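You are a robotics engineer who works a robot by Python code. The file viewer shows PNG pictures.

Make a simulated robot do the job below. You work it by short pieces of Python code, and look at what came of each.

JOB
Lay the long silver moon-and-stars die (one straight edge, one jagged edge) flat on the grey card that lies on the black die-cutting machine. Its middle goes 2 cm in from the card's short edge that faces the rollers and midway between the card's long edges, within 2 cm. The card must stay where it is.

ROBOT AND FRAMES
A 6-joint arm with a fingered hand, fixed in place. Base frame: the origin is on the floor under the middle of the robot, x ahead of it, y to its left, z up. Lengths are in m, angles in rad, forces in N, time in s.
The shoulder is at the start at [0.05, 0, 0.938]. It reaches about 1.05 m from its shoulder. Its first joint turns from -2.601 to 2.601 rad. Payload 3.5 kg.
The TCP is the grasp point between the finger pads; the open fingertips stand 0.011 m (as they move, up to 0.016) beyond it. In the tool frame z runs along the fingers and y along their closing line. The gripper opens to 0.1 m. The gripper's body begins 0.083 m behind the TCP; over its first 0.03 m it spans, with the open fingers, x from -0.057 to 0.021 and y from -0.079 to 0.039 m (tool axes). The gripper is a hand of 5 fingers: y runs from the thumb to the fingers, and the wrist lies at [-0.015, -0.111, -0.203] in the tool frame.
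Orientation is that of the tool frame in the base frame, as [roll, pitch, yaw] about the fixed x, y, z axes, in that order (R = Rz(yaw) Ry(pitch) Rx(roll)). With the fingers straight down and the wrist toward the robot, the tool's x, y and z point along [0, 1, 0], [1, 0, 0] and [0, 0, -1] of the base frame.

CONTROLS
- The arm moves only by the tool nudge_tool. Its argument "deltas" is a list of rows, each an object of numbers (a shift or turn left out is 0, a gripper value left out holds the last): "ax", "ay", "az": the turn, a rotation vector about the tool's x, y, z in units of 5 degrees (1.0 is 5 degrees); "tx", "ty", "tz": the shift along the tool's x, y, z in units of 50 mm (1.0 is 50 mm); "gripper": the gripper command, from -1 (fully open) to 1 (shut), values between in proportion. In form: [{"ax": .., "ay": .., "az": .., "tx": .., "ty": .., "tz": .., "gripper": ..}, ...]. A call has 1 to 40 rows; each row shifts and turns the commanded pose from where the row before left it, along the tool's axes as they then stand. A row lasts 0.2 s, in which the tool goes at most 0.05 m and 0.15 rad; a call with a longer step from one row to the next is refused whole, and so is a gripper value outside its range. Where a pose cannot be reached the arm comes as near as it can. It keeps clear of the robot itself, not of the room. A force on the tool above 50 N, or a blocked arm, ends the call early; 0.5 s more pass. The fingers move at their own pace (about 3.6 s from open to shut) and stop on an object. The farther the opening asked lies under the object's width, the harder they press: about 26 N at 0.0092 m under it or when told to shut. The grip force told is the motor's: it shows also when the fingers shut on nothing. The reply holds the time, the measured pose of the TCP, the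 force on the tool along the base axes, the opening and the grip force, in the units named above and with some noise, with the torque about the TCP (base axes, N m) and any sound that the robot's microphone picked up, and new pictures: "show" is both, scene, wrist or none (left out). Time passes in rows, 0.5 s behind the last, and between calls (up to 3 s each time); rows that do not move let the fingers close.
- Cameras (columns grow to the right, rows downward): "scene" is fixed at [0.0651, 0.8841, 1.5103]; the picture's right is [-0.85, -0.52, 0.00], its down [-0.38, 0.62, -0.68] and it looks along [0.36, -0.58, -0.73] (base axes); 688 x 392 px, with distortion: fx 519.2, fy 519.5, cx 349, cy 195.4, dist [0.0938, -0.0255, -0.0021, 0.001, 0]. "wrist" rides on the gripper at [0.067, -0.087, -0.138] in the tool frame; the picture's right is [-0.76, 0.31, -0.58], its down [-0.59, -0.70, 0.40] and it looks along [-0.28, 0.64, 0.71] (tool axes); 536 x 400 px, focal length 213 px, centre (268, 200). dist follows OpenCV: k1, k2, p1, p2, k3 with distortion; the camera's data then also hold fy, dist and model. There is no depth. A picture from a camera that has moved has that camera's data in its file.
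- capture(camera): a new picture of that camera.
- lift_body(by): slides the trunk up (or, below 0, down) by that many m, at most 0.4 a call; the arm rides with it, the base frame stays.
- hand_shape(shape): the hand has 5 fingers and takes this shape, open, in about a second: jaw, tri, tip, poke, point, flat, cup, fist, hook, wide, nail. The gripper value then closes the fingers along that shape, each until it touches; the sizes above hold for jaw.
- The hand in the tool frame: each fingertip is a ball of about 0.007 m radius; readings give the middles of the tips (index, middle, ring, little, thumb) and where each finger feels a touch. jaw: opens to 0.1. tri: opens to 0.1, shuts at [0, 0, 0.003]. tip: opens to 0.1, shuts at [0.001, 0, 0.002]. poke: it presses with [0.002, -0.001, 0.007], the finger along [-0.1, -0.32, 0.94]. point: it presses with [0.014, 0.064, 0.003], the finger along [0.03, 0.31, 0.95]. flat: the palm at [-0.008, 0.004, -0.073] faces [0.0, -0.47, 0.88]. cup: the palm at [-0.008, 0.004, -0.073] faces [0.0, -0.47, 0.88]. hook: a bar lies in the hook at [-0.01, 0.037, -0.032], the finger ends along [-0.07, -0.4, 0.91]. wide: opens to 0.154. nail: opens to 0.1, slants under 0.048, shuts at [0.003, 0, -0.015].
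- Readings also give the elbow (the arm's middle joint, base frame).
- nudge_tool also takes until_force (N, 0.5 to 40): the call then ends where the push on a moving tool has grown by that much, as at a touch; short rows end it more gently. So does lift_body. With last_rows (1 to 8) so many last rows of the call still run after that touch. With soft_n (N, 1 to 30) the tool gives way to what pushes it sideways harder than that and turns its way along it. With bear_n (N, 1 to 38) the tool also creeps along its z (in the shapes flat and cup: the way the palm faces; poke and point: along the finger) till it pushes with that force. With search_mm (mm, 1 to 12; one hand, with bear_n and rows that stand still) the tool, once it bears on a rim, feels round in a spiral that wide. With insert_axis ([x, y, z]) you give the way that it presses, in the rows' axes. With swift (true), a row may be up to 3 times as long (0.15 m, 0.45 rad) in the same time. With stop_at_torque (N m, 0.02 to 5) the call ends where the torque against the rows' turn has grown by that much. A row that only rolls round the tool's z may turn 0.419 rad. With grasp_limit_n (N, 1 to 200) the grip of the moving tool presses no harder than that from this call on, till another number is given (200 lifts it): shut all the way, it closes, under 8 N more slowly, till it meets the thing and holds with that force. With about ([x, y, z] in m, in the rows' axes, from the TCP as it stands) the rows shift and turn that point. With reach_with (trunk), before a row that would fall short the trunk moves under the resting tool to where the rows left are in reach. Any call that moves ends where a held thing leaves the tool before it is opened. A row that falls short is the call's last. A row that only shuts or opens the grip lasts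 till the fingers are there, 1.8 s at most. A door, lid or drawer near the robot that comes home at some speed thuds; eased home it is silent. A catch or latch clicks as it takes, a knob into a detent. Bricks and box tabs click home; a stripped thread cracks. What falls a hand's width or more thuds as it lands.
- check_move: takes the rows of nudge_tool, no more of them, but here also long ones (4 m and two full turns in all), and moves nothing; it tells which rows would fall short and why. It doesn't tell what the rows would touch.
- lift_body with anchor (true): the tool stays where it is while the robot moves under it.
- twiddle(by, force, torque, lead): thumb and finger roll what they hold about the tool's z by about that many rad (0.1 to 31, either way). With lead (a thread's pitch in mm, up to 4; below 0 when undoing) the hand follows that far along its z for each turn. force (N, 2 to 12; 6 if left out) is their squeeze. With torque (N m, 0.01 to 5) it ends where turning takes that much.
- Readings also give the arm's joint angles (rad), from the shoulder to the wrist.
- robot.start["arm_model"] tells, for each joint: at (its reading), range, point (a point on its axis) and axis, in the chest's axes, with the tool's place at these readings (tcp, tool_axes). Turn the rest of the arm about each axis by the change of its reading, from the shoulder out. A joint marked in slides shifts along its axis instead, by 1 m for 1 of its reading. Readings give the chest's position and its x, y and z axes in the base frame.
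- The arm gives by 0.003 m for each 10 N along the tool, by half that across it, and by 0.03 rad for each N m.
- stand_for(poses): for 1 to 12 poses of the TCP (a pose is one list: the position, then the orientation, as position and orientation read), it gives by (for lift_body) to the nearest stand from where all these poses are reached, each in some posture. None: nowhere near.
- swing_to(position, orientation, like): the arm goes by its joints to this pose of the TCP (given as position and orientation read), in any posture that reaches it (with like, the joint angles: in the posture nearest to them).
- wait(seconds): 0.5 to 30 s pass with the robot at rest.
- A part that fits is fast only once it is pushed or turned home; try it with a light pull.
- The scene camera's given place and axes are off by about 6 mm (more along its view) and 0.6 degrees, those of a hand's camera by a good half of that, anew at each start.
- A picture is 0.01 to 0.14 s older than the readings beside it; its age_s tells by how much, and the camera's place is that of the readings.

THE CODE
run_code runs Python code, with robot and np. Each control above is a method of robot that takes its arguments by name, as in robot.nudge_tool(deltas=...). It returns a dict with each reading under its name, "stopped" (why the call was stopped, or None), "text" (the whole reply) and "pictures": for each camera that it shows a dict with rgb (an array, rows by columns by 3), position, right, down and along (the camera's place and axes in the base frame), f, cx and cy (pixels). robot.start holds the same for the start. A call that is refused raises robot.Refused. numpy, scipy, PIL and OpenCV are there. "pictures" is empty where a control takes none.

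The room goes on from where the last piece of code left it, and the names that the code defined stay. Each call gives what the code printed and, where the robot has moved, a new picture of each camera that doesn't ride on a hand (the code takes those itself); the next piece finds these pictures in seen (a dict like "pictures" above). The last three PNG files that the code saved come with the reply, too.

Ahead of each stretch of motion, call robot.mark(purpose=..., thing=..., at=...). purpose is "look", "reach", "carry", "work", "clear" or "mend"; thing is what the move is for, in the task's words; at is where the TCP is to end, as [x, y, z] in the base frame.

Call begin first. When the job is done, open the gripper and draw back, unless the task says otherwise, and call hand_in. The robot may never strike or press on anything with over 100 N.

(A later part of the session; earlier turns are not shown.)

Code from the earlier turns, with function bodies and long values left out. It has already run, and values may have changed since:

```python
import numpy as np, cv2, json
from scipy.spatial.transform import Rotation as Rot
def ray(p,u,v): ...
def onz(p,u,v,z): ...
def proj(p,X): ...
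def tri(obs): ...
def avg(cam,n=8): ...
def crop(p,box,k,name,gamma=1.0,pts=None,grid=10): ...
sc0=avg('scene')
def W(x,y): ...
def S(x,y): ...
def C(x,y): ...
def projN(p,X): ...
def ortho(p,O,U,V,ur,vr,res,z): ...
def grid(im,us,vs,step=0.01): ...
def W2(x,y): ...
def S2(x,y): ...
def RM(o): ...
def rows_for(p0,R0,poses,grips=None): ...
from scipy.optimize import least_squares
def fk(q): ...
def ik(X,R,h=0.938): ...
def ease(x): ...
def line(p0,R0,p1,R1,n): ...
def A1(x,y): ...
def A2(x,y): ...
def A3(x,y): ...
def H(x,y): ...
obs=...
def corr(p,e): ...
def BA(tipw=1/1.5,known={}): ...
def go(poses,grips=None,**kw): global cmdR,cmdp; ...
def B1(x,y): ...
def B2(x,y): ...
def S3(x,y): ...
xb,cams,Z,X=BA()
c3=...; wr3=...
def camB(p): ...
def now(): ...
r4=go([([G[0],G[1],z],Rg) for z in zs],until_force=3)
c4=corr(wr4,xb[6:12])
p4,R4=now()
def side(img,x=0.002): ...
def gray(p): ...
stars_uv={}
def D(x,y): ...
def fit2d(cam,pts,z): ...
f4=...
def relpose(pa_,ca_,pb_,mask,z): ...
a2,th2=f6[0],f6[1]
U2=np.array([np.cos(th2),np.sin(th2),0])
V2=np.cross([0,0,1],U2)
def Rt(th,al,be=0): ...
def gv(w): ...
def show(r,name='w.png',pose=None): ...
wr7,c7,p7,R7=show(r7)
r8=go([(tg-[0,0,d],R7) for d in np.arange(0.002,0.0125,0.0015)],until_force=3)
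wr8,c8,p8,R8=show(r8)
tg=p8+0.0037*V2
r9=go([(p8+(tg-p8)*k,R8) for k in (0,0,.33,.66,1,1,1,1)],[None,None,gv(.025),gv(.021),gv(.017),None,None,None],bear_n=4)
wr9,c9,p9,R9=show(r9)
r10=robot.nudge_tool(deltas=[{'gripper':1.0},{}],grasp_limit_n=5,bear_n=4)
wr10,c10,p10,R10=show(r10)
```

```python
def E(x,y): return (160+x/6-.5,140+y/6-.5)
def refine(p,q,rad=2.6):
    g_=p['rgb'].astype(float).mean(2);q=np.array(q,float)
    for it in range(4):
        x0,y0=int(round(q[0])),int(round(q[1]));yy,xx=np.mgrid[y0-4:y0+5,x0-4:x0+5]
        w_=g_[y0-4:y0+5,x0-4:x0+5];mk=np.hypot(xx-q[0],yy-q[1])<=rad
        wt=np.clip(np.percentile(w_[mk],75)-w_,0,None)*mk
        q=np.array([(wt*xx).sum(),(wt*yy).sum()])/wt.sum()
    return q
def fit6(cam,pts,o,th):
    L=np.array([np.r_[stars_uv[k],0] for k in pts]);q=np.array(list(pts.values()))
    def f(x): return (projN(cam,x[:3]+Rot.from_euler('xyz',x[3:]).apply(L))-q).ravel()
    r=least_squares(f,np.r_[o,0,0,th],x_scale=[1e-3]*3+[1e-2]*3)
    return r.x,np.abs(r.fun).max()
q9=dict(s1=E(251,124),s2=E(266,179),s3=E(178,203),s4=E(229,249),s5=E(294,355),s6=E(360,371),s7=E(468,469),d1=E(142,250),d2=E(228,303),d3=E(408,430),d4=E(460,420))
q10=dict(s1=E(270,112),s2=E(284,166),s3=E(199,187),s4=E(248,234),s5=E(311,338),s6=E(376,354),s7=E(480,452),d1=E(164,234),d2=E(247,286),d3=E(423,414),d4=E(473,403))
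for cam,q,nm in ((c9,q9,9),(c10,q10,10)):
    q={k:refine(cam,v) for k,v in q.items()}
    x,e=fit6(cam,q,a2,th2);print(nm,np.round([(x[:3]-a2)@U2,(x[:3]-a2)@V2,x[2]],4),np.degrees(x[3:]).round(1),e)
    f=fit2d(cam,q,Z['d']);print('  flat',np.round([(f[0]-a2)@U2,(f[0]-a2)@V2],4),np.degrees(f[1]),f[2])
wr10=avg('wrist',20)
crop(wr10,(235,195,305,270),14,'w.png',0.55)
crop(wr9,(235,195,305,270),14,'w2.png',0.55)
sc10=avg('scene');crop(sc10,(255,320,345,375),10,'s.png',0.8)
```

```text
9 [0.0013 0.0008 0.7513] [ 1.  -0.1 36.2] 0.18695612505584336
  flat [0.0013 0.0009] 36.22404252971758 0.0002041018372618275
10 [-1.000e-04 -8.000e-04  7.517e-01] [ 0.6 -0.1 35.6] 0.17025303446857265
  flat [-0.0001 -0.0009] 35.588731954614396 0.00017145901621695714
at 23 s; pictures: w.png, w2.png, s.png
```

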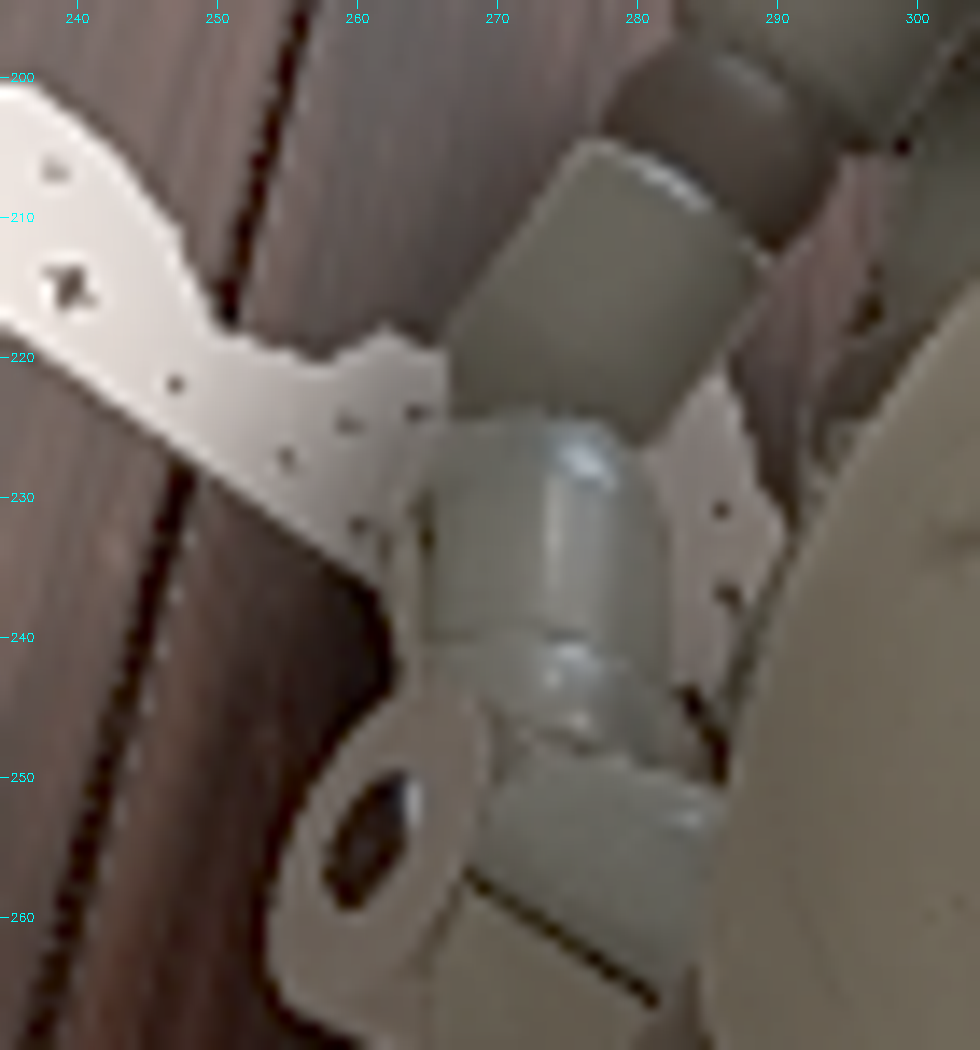

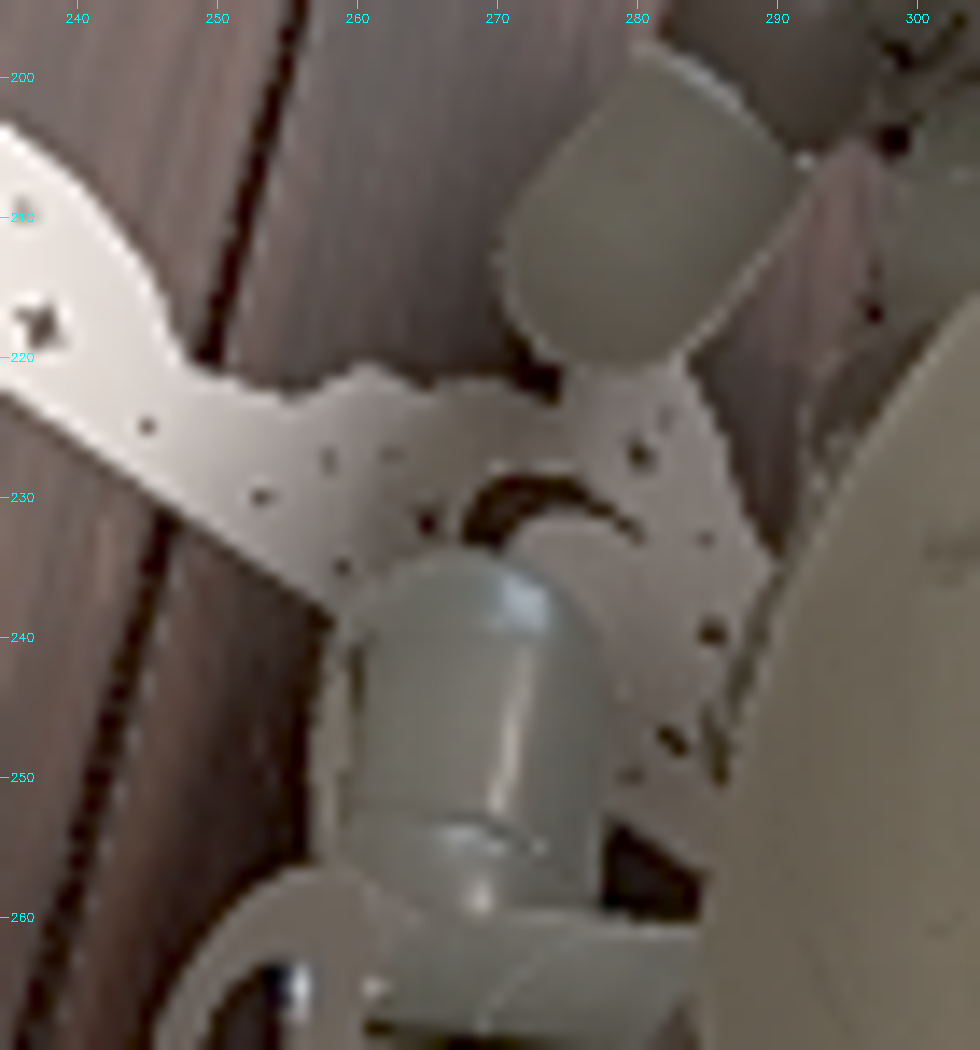

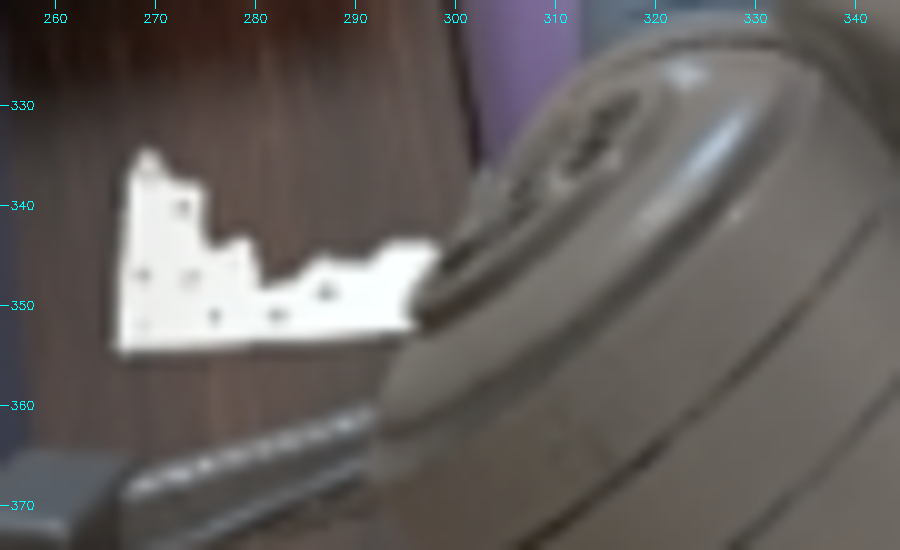

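```python
keys=['s1','s2','s3','s4','s5','s6','s7','d1','d2','d3','d4']
def track(cam,o,th,keys=keys):
    for it in range(3):
        Rr=Rot.from_euler('z',th)
        q={k:refine(cam,proj(cam,o+Rr.apply(np.r_[stars_uv[k],0]))) for k in keys}
        o,th,e=fit2d(cam,q,o[2])
    return q,o,th,e
def fit4(cam,pts,o,th):
    L=np.array([np.r_[stars_uv[k],0] for k in pts]);q=np.array(list(pts.values()))
    r=least_squares(lambda x:(projN(cam,x[:3]+Rot.from_euler('z',x[3]).apply(L))-q).ravel(),np.r_[o,th],x_scale=[1e-3]*3+[1e-2])
    return r.x,np.abs(r.fun).max()
for nm,cam,p,R,r,o,th,ks in ((4,c4,p4,R4,r4,f4[0],f4[1],keys),(8,c8,p8,R8,r8,a2+.0013*U2,th2,keys+['s8','s9']),(9,c9,p9,R9,r9,a2+.0013*U2,th2,keys+['s8','s9','s10']),(10,c10,p10,R10,r10,a2-.001*V2,np.radians(35.6),keys)):
    q,o,th,e=track(cam,o,th,ks);x,e=fit4(cam,q,o,th);Rd=Rot.from_euler('z',x[3]).as_matrix()
    print(nm,x.round(4),round(e,2))
    for i in (0,4):
        print('   tip',i,(1000*Rd.T@(p+R@np.array(r['fingertips'][i])-x[:3])).round(1))
    print('   ',r.get('touch'))
    import re
    for tt in re.findall(r'\[(-?[\d.]+), (-?[\d.]+), (-?[\d.]+)\]',str(r.get('touch'))):
        print('   touch',(1000*Rd.T@(p+R@np.array(tt,float)-x[:3])).round(1))
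```

```text
4 [0.288  0.5811 0.7506 0.6408] 0.62
   tip 0 [ 51.5 -28.    8.9]
   tip 4 [50.8 14.7  9.9]
    [[0.0048, 0.0204, -0.0063], None, None, None, None]
   touch [ 54.1 -27.9   0.6]
8 [0.2907 0.5785 0.7511 0.6366] 0.26
   tip 0 [ 21.8 -35.7   8.6]
   tip 4 [22.   8.1  7.3]
    [None, None, None, None, [-0.002, -0.0243, -0.0063]]
   touch [18.4  9.7 -1. ]
9 [0.2898 0.58   0.7517 0.6338] 0.87
   tip 0 [ 22.3 -27.1   8.2]
   tip 4 [23.   4.3  6.7]
    [[0.0027, 0.0137, -0.0072], None, None, None, [-0.0005, -0.0167, -0.008]]
   touch [ 22.6 -26.2  -0.4]
   touch [19.2  4.2 -1.2]
10 [0.2898 0.5778 0.7516 0.6209] 0.22
   tip 0 [ 23.9 -14.    8.4]
   tip 4 [21.3 -2.3  8.4]
    [None, None, None, None, [0.0035, -0.0024, -0.0113]]
   touch [23.8 -6.3  3.9]
at 23 s; pictures: none, as the robot has not moved
```

```python
q,a3,th3,e=track(c10,a2-.001*V2,np.radians(35.6));U3=np.array([np.cos(th3),np.sin(th3),0]);V3=np.cross([0,0,1],U3)
Rn=Rt(th3,-0.04)
gp3=a3+0.048*U3-0.0165*V3;gp3[2]=Z['t'];G3=gp3-Rn@np.array([0.002,-0.0008,-0.007])
robot.mark(purpose='mend',thing='long silver moon-and-stars die',at=[float(x) for x in G3])
cmdp,cmdR=p10,R10
up=p10+[0,0,0.008]
pa=[(p10+[0,0,0.004],R10),(up,R10)]+line(up,R10,G3+[0,0,0.007],Rn,7)
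r11=go(pa,[None,None,None]+[gv(0.038)]*6)
wr11,c11,p11,R11=show(r11,pose=(a3,th3));print(p11)
```

```text
t: 25.0
position: [0.3369, 0.5906, 0.7473]
orientation: [3.097, 0.003, 0.618]
ft_force: [-0.8, 0.6, 0.8]
wrist_torque: [-0.04, -0.05, -0.05]
gripper_width: 0.0384
finger_force: 0.2
shape: nail
fingertips: [[0.0022, 0.0254, -0.0148], [-0.0102, -0.0117, -0.0328], [-0.0229, -0.0174, -0.0416], [-0.0328, -0.0155, -0.0489], [0.0008, -0.0267, -0.0137]]
touch: [[0.0093, 0.0596, -0.0431], -, -, -, -]
joint angles: [-1.276, 1.445, 0.0, 0.234, -0.552, -1.864, 2.178]
elbow: [0.231, 0.5818, 0.9597]
joints allow a turn about the tool's z of: [0.349, -4.538]
trunk travel left (down, up): [-0.532, 0.178]
chest position: [-0.001, 0.0025, 1.0367]
chest axes: [[1.0, 0.0001, 0.0002], [-0.0001, 1.0, -0.0023], [-0.0002, 0.0023, 1.0]]
tips uv [array([ 0.0478, -0.0416,  0.7647]), array([0.0466, 0.0104, 0.7613])]
[0.33679584 0.59055164 0.74883509]
at 25 s; pictures: scene, w.png
```

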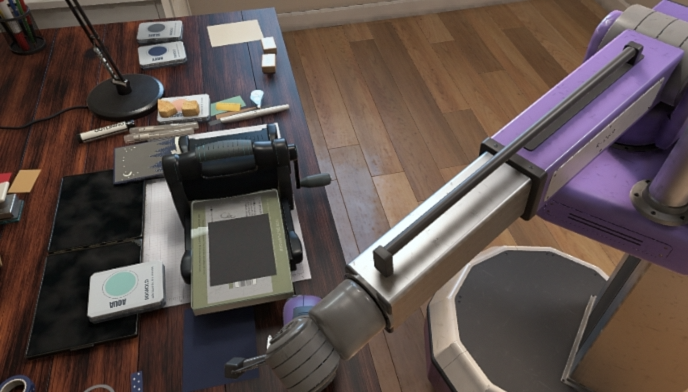

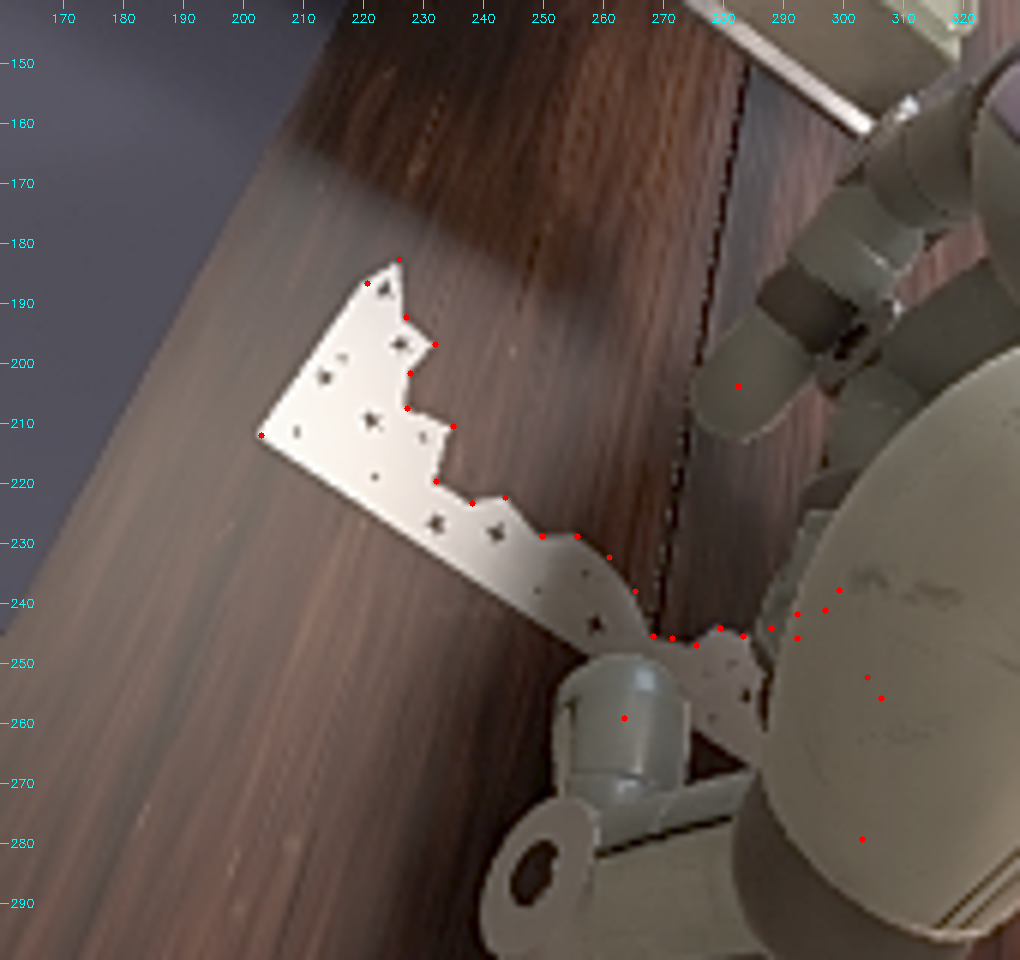

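```python
def cardshift(scn):
    pts=np.array([obs[k][1]['s'] for k in ('card far-roller','card near-roller','card near-out','card far-out','label far','label near')],np.float32)[:,None]
    q,st,er=cv2.calcOpticalFlowPyrLK(gray(sc0),gray(scn),pts,None,winSize=(9,9),maxLevel=0)
    return (q-pts)[:,0].round(2).tolist()
sc11=avg('scene');print(cardshift(sc11))
print('touch world',p11+R11@np.array(r11['touch'][0]),'corner',X['plat near bottom'],'corner in tool',R11.T@(X['plat near bottom']-p11))
crop(sc11,(180,190,330,330),7,'s.png',0.8,pts=[obs[k][1]['s'] for k in obs if obs[k][0] in 'clb'])
crop(wr11,(250,100,350,220),9,'w.png',0.6,pts=[proj(c11,X[k]) for k in ('plat near bottom','label near','card near-out')]+[proj(c11,p11+R11@np.array(r11['touch'][0]))])
```

```text
[[-0.4399999976158142, 0.12999999523162842], [-0.15000000596046448, 0.949999988079071], [-2.190000057220459, 1.2999999523162842], [-2.2200000286102295, 0.5099999904632568], [-1.7699999809265137, 0.019999999552965164], [-2.059999942779541, 1.590000033378601]]
touch world [0.37787063 0.54905873 0.79452382] corner [0.37637751 0.5440264  0.79085008] corner in tool [ 0.00518619  0.06267184 -0.03926717]
at 25 s; pictures: s.png, w.png
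```

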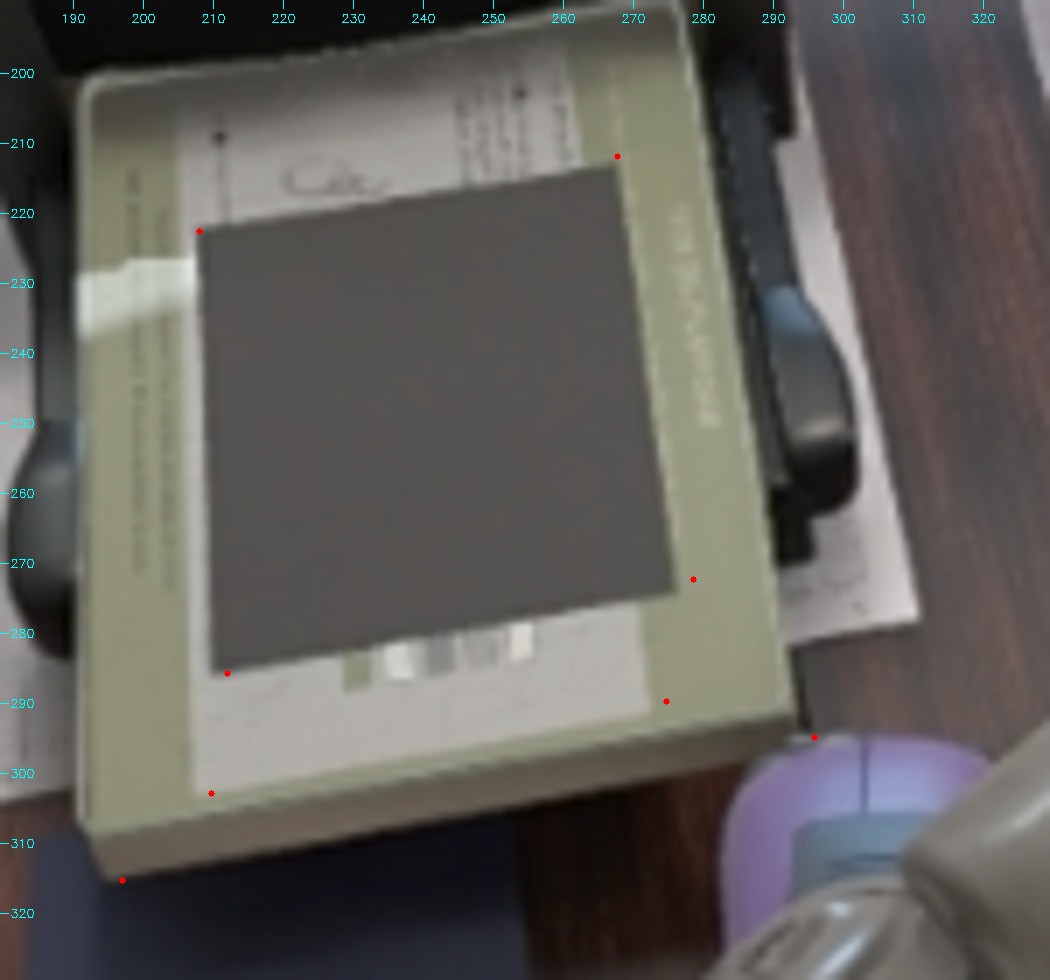

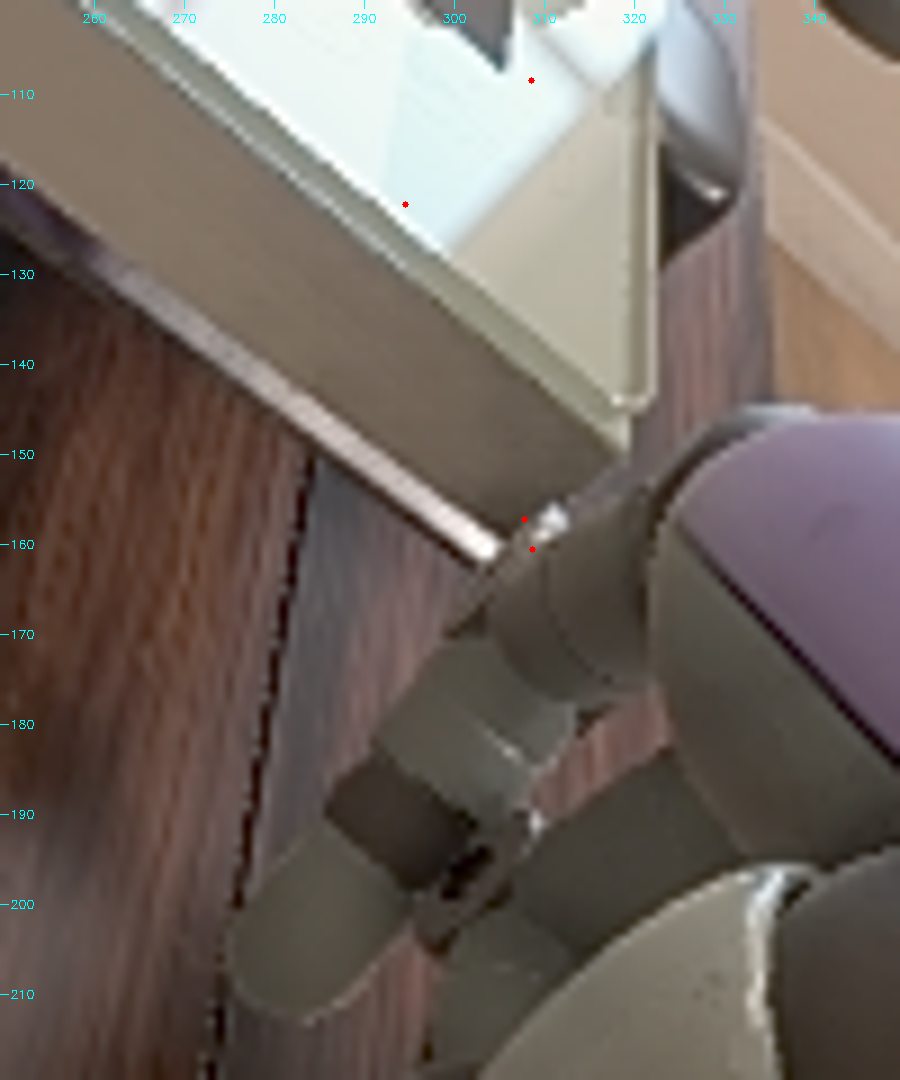

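```python
crop(wr3,(250,80,350,200),6,'w2.png',0.6,pts=[proj(c3,X[k]) for k in ('plat near bottom','label near','card near-out')])
cmdp,cmdR=p11,R11
tg=p11-0.007*U3
pa=line(p11,R11,tg,Rn,3)+[(tg-[0,0,d],Rn) for d in np.arange(0.0015,0.0095,0.0015)]
r12=go(pa,[gv(0.033)]+[None]*(len(pa)-1),until_force=3)
wr12,c12,p12,R12=show(r12,pose=(a3,th3));print(p12)
def rel(cam,p,R,r,o,th,ks=keys):
    q,o,th,e=track(cam,o,th,ks);x,e=fit4(cam,q,o,th);Rd=Rot.from_euler('z',x[3]).as_matrix()
    print('die',x.round(4),round(e,2))
    for i in (0,4):
        print('   tip',i,(1000*Rd.T@(p+R@np.array(r['fingertips'][i])-x[:3])).round(1))
    for tt in r.get('touch') or []:
        if tt: print('   touch',(1000*Rd.T@(p+R@np.array(tt,float)-x[:3])).round(1))
    return o,th
rel(c12,p12,R12,r12,a3,th3)
print(cardshift(avg('scene')))
```

```text
t: 27.3
position: [0.3332, 0.5854, 0.7433]
orientation: [3.106, 0.006, 0.626]
ft_force: [0.1, -0.1, 0.8]
wrist_torque: [0.02, 0.0, -0.02]
gripper_width: 0.033
finger_force: 0.1
shape: nail
fingertips: [[0.0016, 0.0234, -0.0131], [-0.0084, -0.0122, -0.0324], [-0.0234, -0.0161, -0.0407], [-0.0328, -0.0155, -0.0489], [0.0017, -0.0241, -0.0146]]
touch: [-, -, -, -, [-0.0022, -0.0257, -0.0067]]
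joint angles: [-1.279, 1.44, 0.0, 0.227, -0.546, -1.852, 2.178]
elbow: [0.2232, 0.5767, 0.9573]
joints allow a turn about the tool's z of: [0.349, -4.538]
trunk travel left (down, up): [-0.532, 0.178]
chest position: [-0.0009, 0.0024, 1.0367]
chest axes: [[1.0, 0.0, 0.0001], [0.0, 1.0, -0.0021], [-0.0001, 0.0021, 1.0]]
stopped in row 9: the force on the tool changed by as much as was asked; the commanded pose now lies on the row's line, as far along as the tool got
tips uv [array([ 0.0412, -0.042 ,  0.7596]), array([0.041 , 0.0055, 0.7594])]
[0.3329421  0.58506746 0.74564534]
die [0.2899 0.5791 0.7544 0.6188] 1.94
   tip 0 [ 40.3 -43.    5.2]
   tip 4 [40.   4.5  5. ]
   touch [36.1  5.8 -3. ]
[[-0.41999998688697815, 0.05999999865889549], [-0.12999999523162842, 0.9100000262260437], [-2.1700000762939453, 1.2999999523162842], [-2.2300000190734863, 0.5], [-1.7300000190734863, -0.009999999776482582], [-2.059999942779541, 1.559999942779541]]
at 27 s; pictures: scene, w2.png, w.png
```

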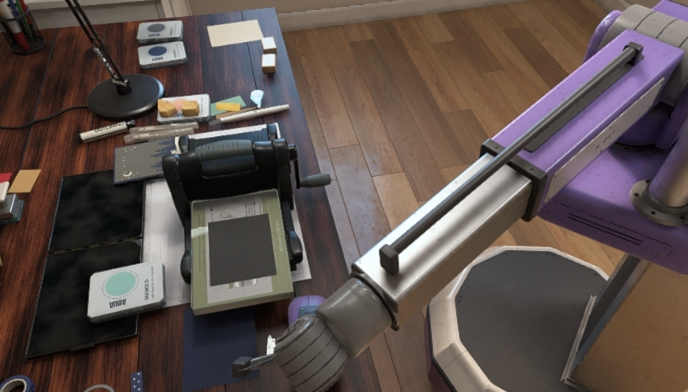

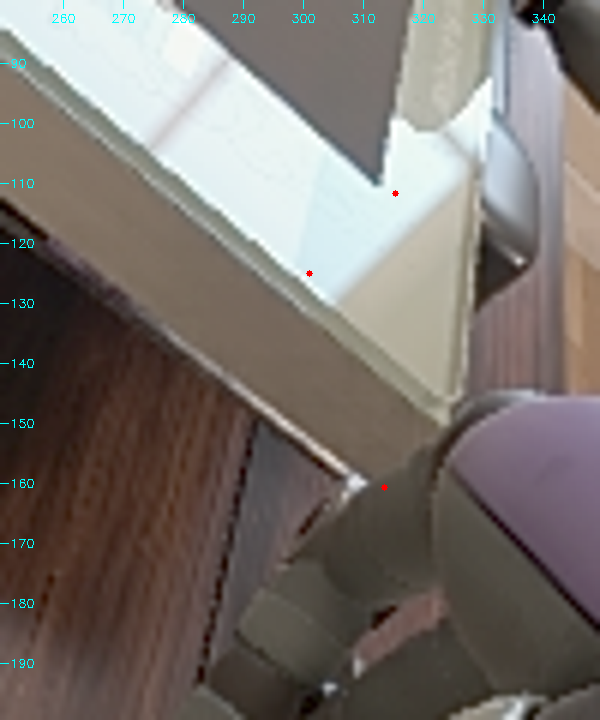

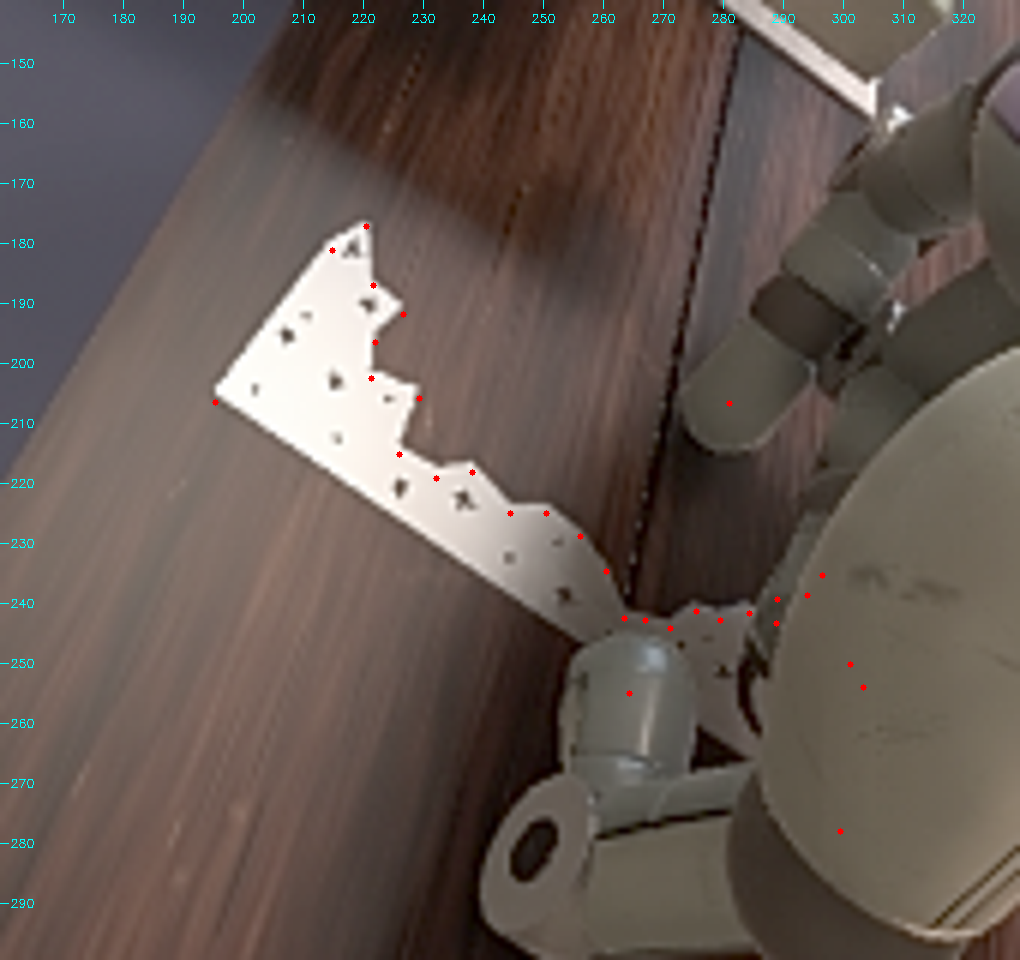

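```python
cmdp,cmdR=p12,R12
r13=go([(p12+0.0018*V3*k,R12) for k in (.5,1,1,1,1)],[gv(.028),None,None,None,None],bear_n=4)
wr13,c13,p13,R13=show(r13,pose=(a3,th3));print(p13)
rel(c13,p13,R13,r13,a3+0.0008*U3,th3,keys[:7])
```

```text
t: 29.0
position: [0.3316, 0.5875, 0.7445]
orientation: [3.102, 0.003, 0.629]
ft_force: [0.6, 2.0, 5.9]
mean force: [-0.06, 0.56, 5.04]
wrist_torque: [0.03, -0.01, -0.03]
gripper_width: 0.0292
finger_force: 0.0
shape: nail
fingertips: [[0.0018, 0.0207, -0.0146], [-0.0081, -0.0119, -0.0332], [-0.0241, -0.0173, -0.0405], [-0.0328, -0.0155, -0.0489], [0.0028, -0.0225, -0.0146]]
touch: [[0.0049, 0.0212, -0.0054], -, -, -, [-0.0006, -0.0242, -0.0066]]
joint angles: [-1.281, 1.438, 0.0, 0.229, -0.546, -1.854, 2.18]
elbow: [0.223, 0.5786, 0.9551]
joints allow a turn about the tool's z of: [0.349, -4.538]
trunk travel left (down, up): [-0.532, 0.178]
chest position: [-0.001, 0.0023, 1.0368]
chest axes: [[1.0, 0.0, 0.0002], [0.0, 1.0, -0.002], [-0.0002, 0.002, 1.0]]
tips uv [array([ 0.0413, -0.0369,  0.7607]), array([0.042 , 0.0062, 0.7591])]
[0.33156339 0.58694729 0.74536092]
die [0.2907 0.5778 0.7519 0.6238] 0.22
   tip 0 [ 40.4 -36.6   8.8]
   tip 4 [41.2  6.6  7.2]
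   touch [ 43.5 -37.4  -0.3]
   touch [37.8  8.  -0.8]
at 29 s; pictures: scene, w.png
```

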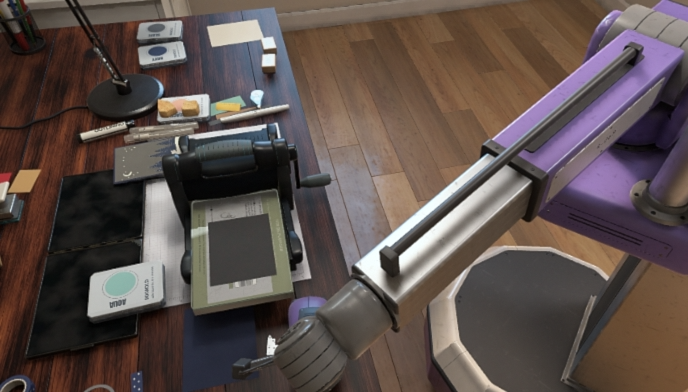

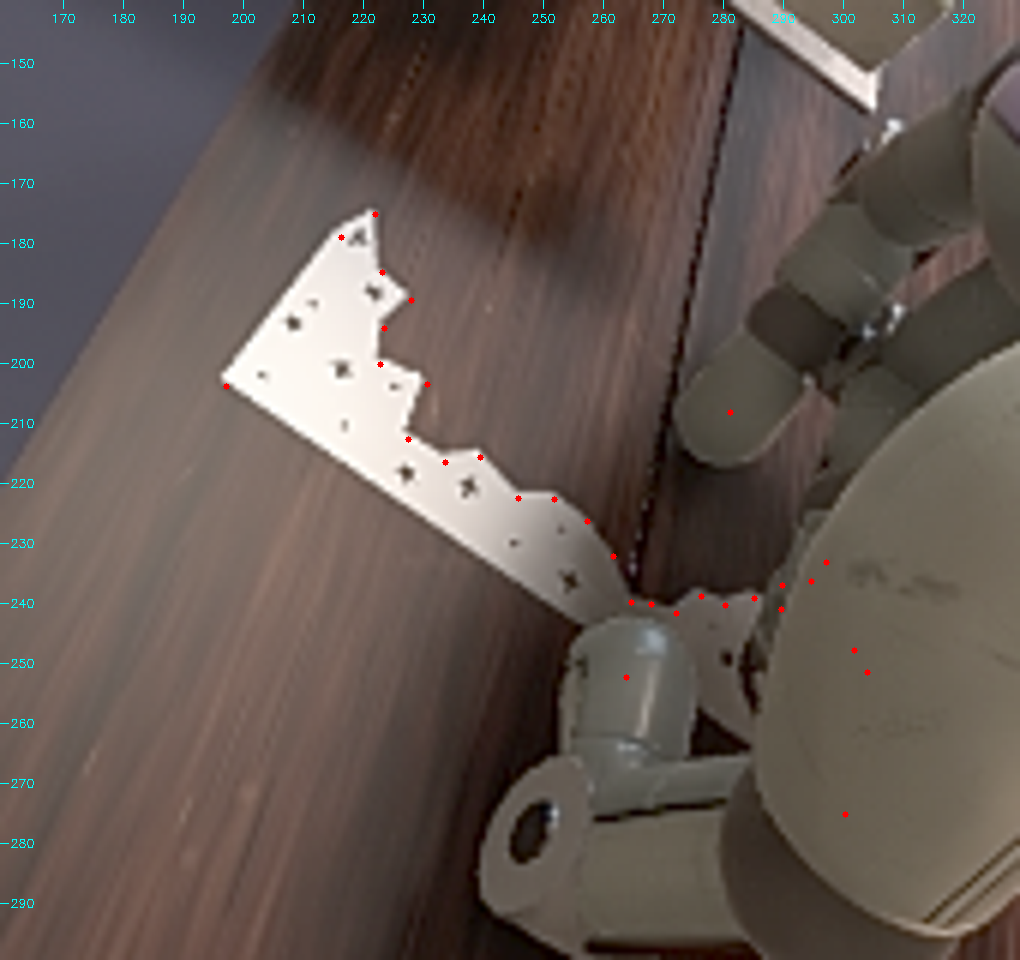

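```python
r14=robot.nudge_tool(deltas=[{'gripper':gv(.024)},{'gripper':gv(.020)},{'gripper':gv(.016)},{},{}],grasp_limit_n=5,bear_n=4);print(r14['text'])
wr14,c14,p14,R14=show(r14,pose=(a3,th3));print(p14)
rel(c14,p14,R14,r14,a3+0.0008*U3,th3,keys[:7])
```

```text
t: 30.2
position: [0.3311, 0.5866, 0.7428]
orientation: [3.106, 0.005, 0.629]
ft_force: [0.7, 1.4, -0.2]
mean force: [-0.24, 0.18, 2.06]
wrist_torque: [-0.04, -0.02, 0.02]
gripper_width: 0.0146
finger_force: 5.2
shape: nail
fingertips: [[0.0041, 0.0129, -0.0161], [-0.0082, -0.0158, -0.0429], [-0.0225, -0.0187, -0.049], [-0.0325, -0.0176, -0.0587], [0.0029, -0.0144, -0.0161]]
joint angles: [-1.279, 1.438, 0.0, 0.229, -0.546, -1.854, 2.18]
elbow: [0.2239, 0.5769, 0.958]
joints allow a turn about the tool's z of: [0.349, -4.538]
trunk travel left (down, up): [-0.532, 0.178]
chest position: [-0.0009, 0.0025, 1.0367]
chest axes: [[1.0, 0.0, 0.0001], [0.0, 1.0, -0.0022], [-0.0001, 0.0022, 1.0]]
stopped in row 2: the held thing left the tool; the commanded pose is now the measured one
tips uv [array([ 0.0437, -0.029 ,  0.7601]), array([ 0.0423, -0.0017,  0.7592])]
[0.33159467 0.58712788 0.74359358]
die [0.2909 0.5763 0.7514 0.6368] 0.26
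   tip 0 [ 43.2 -27.8   8.8]
   tip 4 [42.3 -0.6  7.8]
at 30 s; pictures: scene, w.png
```

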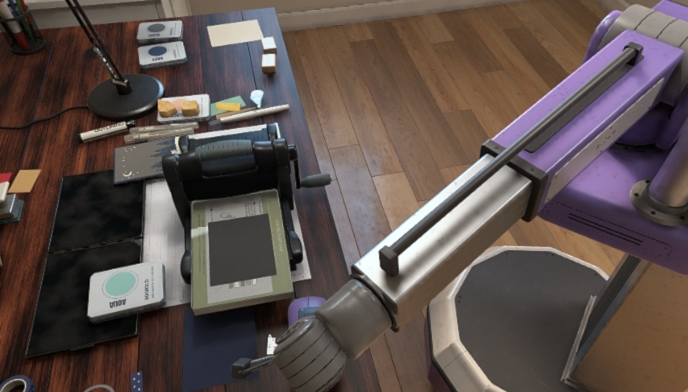

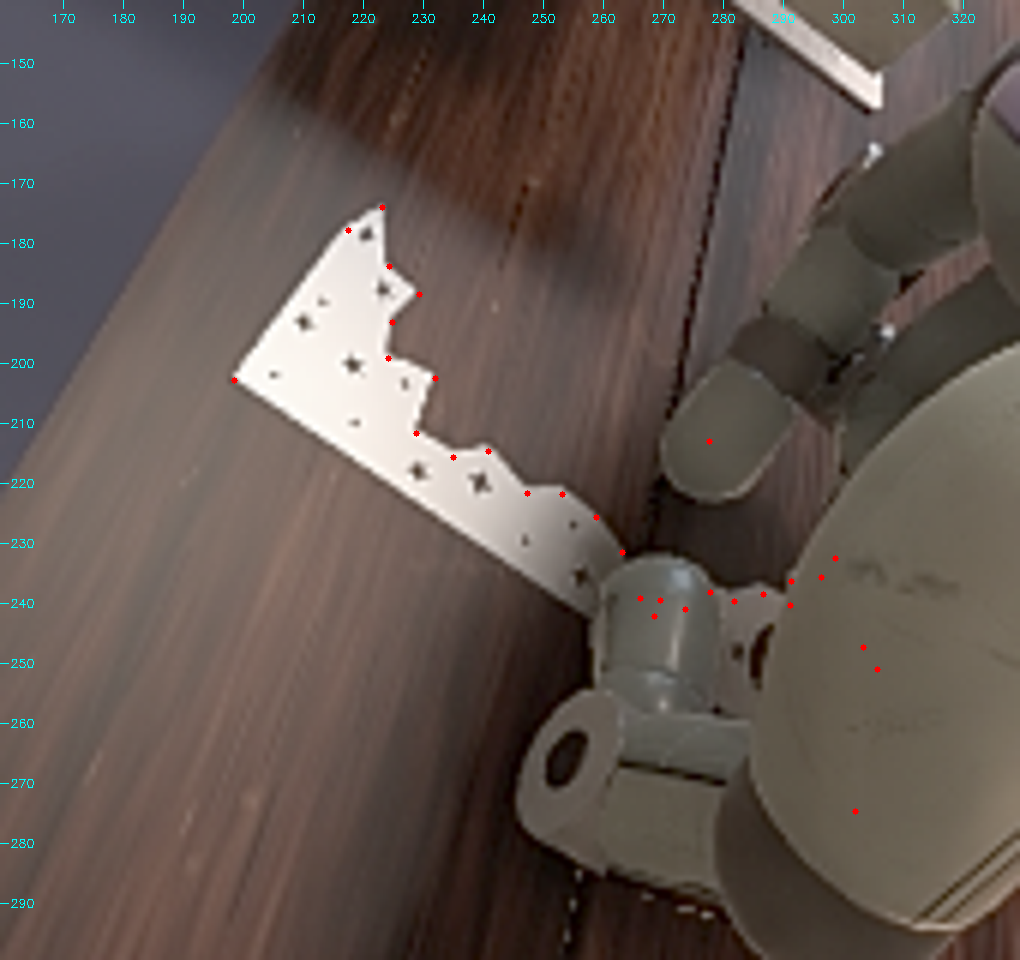

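```python
r15=robot.nudge_tool(deltas=[{'tz':-0.04},{'tz':-0.06}]);print(r15['text'])
wr15,c15,p15,R15=show(r15,pose=(a3,th3));print(p15)
a4,th4=rel(c15,p15,R15,r15,a3,th3+0.01,keys[:7])
```

```text
t: 31.0
position: [0.3323, 0.5869, 0.7479]
orientation: [3.106, 0.005, 0.629]
ft_force: [-0.6, -0.1, -0.8]
wrist_torque: [0.03, 0.04, 0.01]
gripper_width: 0.0206
finger_force: 0.1
shape: nail
fingertips: [[0.0027, 0.0182, -0.0136], [-0.0087, -0.0123, -0.0326], [-0.0228, -0.0153, -0.0408], [-0.0332, -0.0165, -0.049], [0.0028, -0.0186, -0.0143]]
joint angles: [-1.281, 1.445, 0.0, 0.227, -0.546, -1.859, 2.176]
elbow: [0.2221, 0.5785, 0.962]
joints allow a turn about the tool's z of: [0.349, -4.538]
trunk travel left (down, up): [-0.532, 0.178]
chest position: [-0.0009, 0.0025, 1.0367]
chest axes: [[1.0, 0.0, 0.0001], [0.0, 1.0, -0.0022], [-0.0001, 0.0022, 1.0]]
tips uv [array([ 0.0422, -0.0341,  0.7646]), array([0.0421, 0.0027, 0.7639])]
[0.3313533  0.58722571 0.75033588]
die [0.291  0.5768 0.7529 0.6366] 0.36
   tip 0 [ 41.3 -33.3  11.7]
   tip 4 [41.7  3.5 11. ]
at 31 s; pictures: scene, w.png
```

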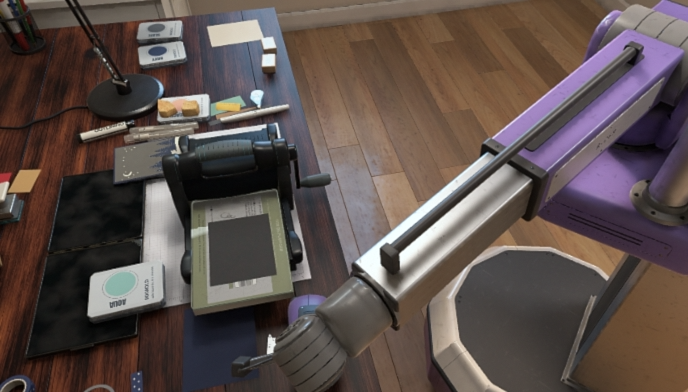

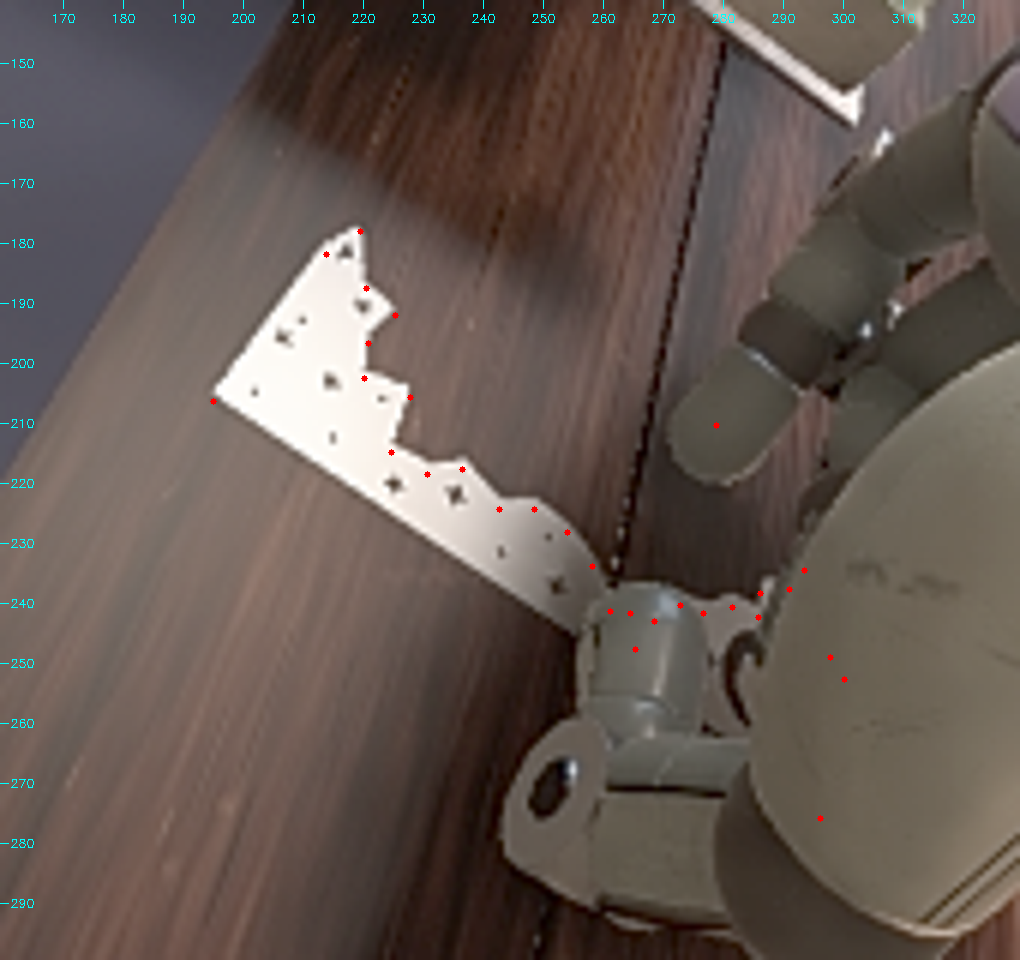

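```python
a4=np.array([0.2909,0.5765,Z['d']]);th4=0.6367;U4=np.array([np.cos(th4),np.sin(th4),0]);V4=np.cross([0,0,1],U4)
Rn=Rt(th4,-0.04)
gp4=a4+0.047*U4-0.0150*V4;gp4[2]=Z['t'];G4=gp4-Rn@np.array([0.002,-0.0006,-0.007])
robot.mark(purpose='mend',thing='long silver moon-and-stars die',at=[float(x) for x in G4])
cmdp,cmdR=(p15+np.array(r15['position']))/2,R15
top=np.r_[G4[:2],0.7485]
pa=line(cmdp,cmdR,top,Rn,3)+[(top-[0,0,d],Rn) for d in np.arange(0.0015,0.0095,0.0015)]
r16=go(pa,[gv(0.030)]+[None]*(len(pa)-1),until_force=3,grasp_limit_n=2)
wr16,c16,p16,R16=show(r16,pose=(a4,th4));print(p16)
rel(c16,p16,R16,r16,a4,th4,keys[:7])
```

```text
t: 33.1
position: [0.337, 0.5902, 0.7453]
orientation: [3.104, -0.003, 0.635]
ft_force: [0.1, 0.3, 0.7]
wrist_torque: [0.03, 0.02, -0.01]
gripper_width: 0.0313
finger_force: 0.0
shape: nail
fingertips: [[0.002, 0.0228, -0.0141], [-0.0087, -0.0123, -0.0326], [-0.0228, -0.0153, -0.0408], [-0.0332, -0.0165, -0.049], [0.0019, -0.0228, -0.0148]]
touch: [-, -, -, -, [-0.0023, -0.0238, -0.0075]]
joint angles: [-1.278, 1.44, 0.0, 0.23, -0.555, -1.843, 2.173]
elbow: [0.224, 0.5793, 0.9587]
joints allow a turn about the tool's z of: [0.349, -4.538]
trunk travel left (down, up): [-0.532, 0.178]
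chest position: [-0.0009, 0.0024, 1.0367]
chest axes: [[1.0, 0.0, 0.0001], [0.0, 1.0, -0.0021], [-0.0001, 0.0021, 1.0]]
stopped in row 8: the force on the tool changed by as much as was asked; the commanded pose now lies on the row's line, as far along as the tool got
tips uv [array([ 0.0478, -0.0385,  0.7596]), array([0.0476, 0.0071, 0.7586])]
[0.33738473 0.59068494 0.74462292]
die [0.2917 0.5766 0.7512 0.63  ] 0.35
   tip 0 [ 47.3 -37.7   8.4]
   tip 4 [46.8  7.8  7.4]
   touch [42.7  8.5  0. ]
at 33 s; pictures: scene, w.png
```

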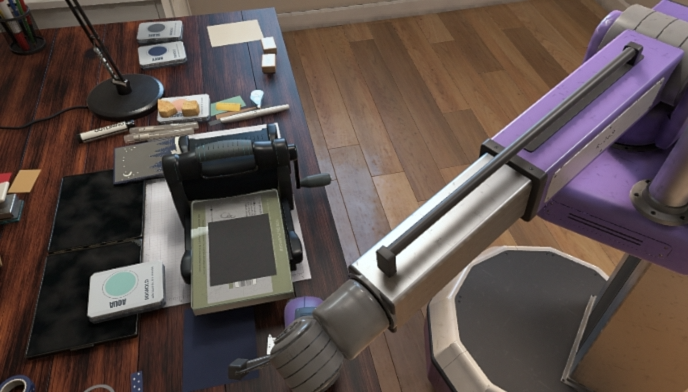

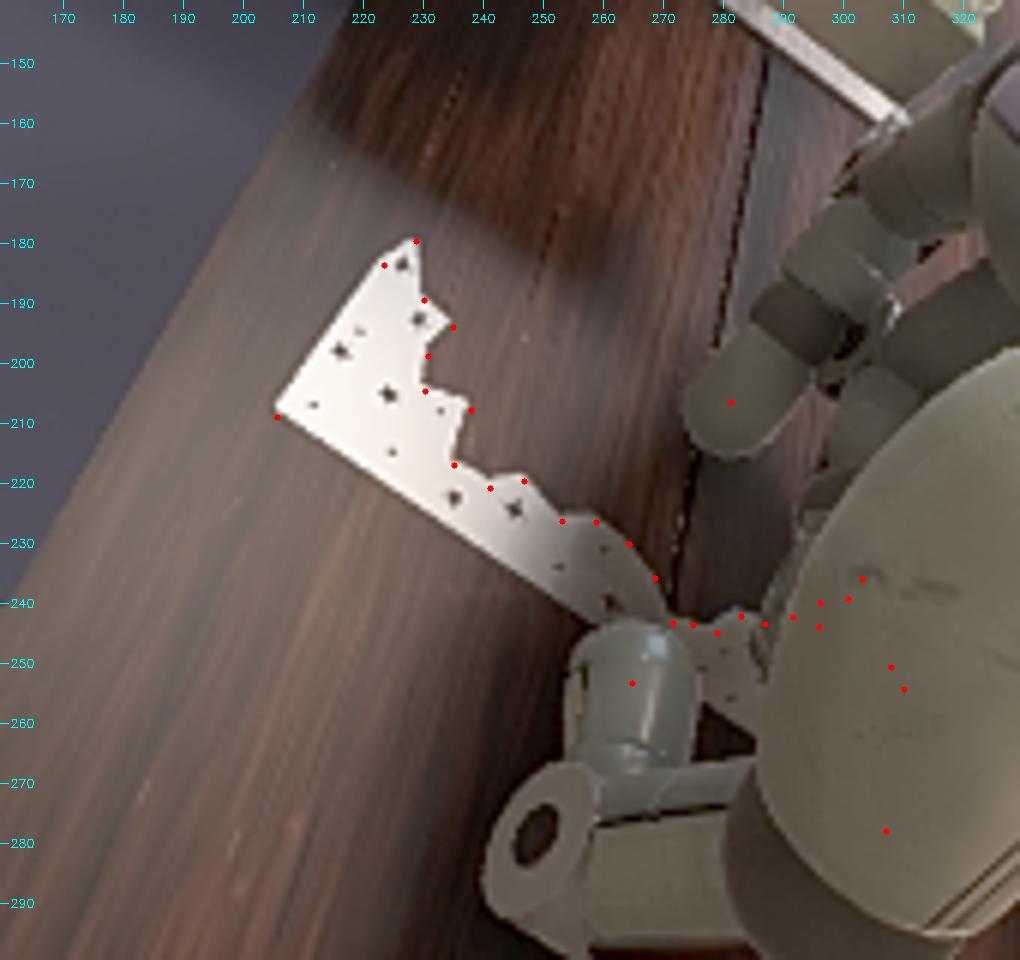

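```python
cmdp,cmdR=p16,R16
r17=go([(p16+0.012*V4*k,R16) for k in (0,0,0,.2,.5,.8,1)],bear_n=4)
wr17,c17,p17,R17=show(r17,pose=(a4,th4));print(p17)
```

```text
t: 35.0
position: [0.3296, 0.6003, 0.7443]
orientation: [3.104, -0.003, 0.635]
ft_force: [0.3, -1.4, 5.1]
wrist_torque: [0.03, 0.04, 0.0]
gripper_width: 0.0296
finger_force: 0.0
shape: nail
fingertips: [[0.0022, 0.0209, -0.0126], [-0.0087, -0.0123, -0.0326], [-0.0228, -0.0153, -0.0408], [-0.0332, -0.0165, -0.049], [0.0014, -0.0228, -0.0156]]
touch: [[0.0051, 0.0217, -0.005], -, -, -, [-0.002, -0.0232, -0.0073]]
joint angles: [-1.292, 1.442, 0.0, 0.239, -0.55, -1.852, 2.183]
elbow: [0.2185, 0.591, 0.9563]
joints allow a turn about the tool's z of: [0.349, -4.538]
trunk travel left (down, up): [-0.532, 0.178]
chest position: [-0.001, 0.002, 1.0367]
chest axes: [[1.0, 0.0, 0.0002], [0.0, 1.0, -0.0018], [-0.0002, 0.0018, 1.0]]
tips uv [array([ 0.0467, -0.0233,  0.7577]), array([0.0459, 0.0205, 0.759 ])]
[0.32848572 0.60066282 0.74430889]
at 35 s; pictures: scene, w.png
```

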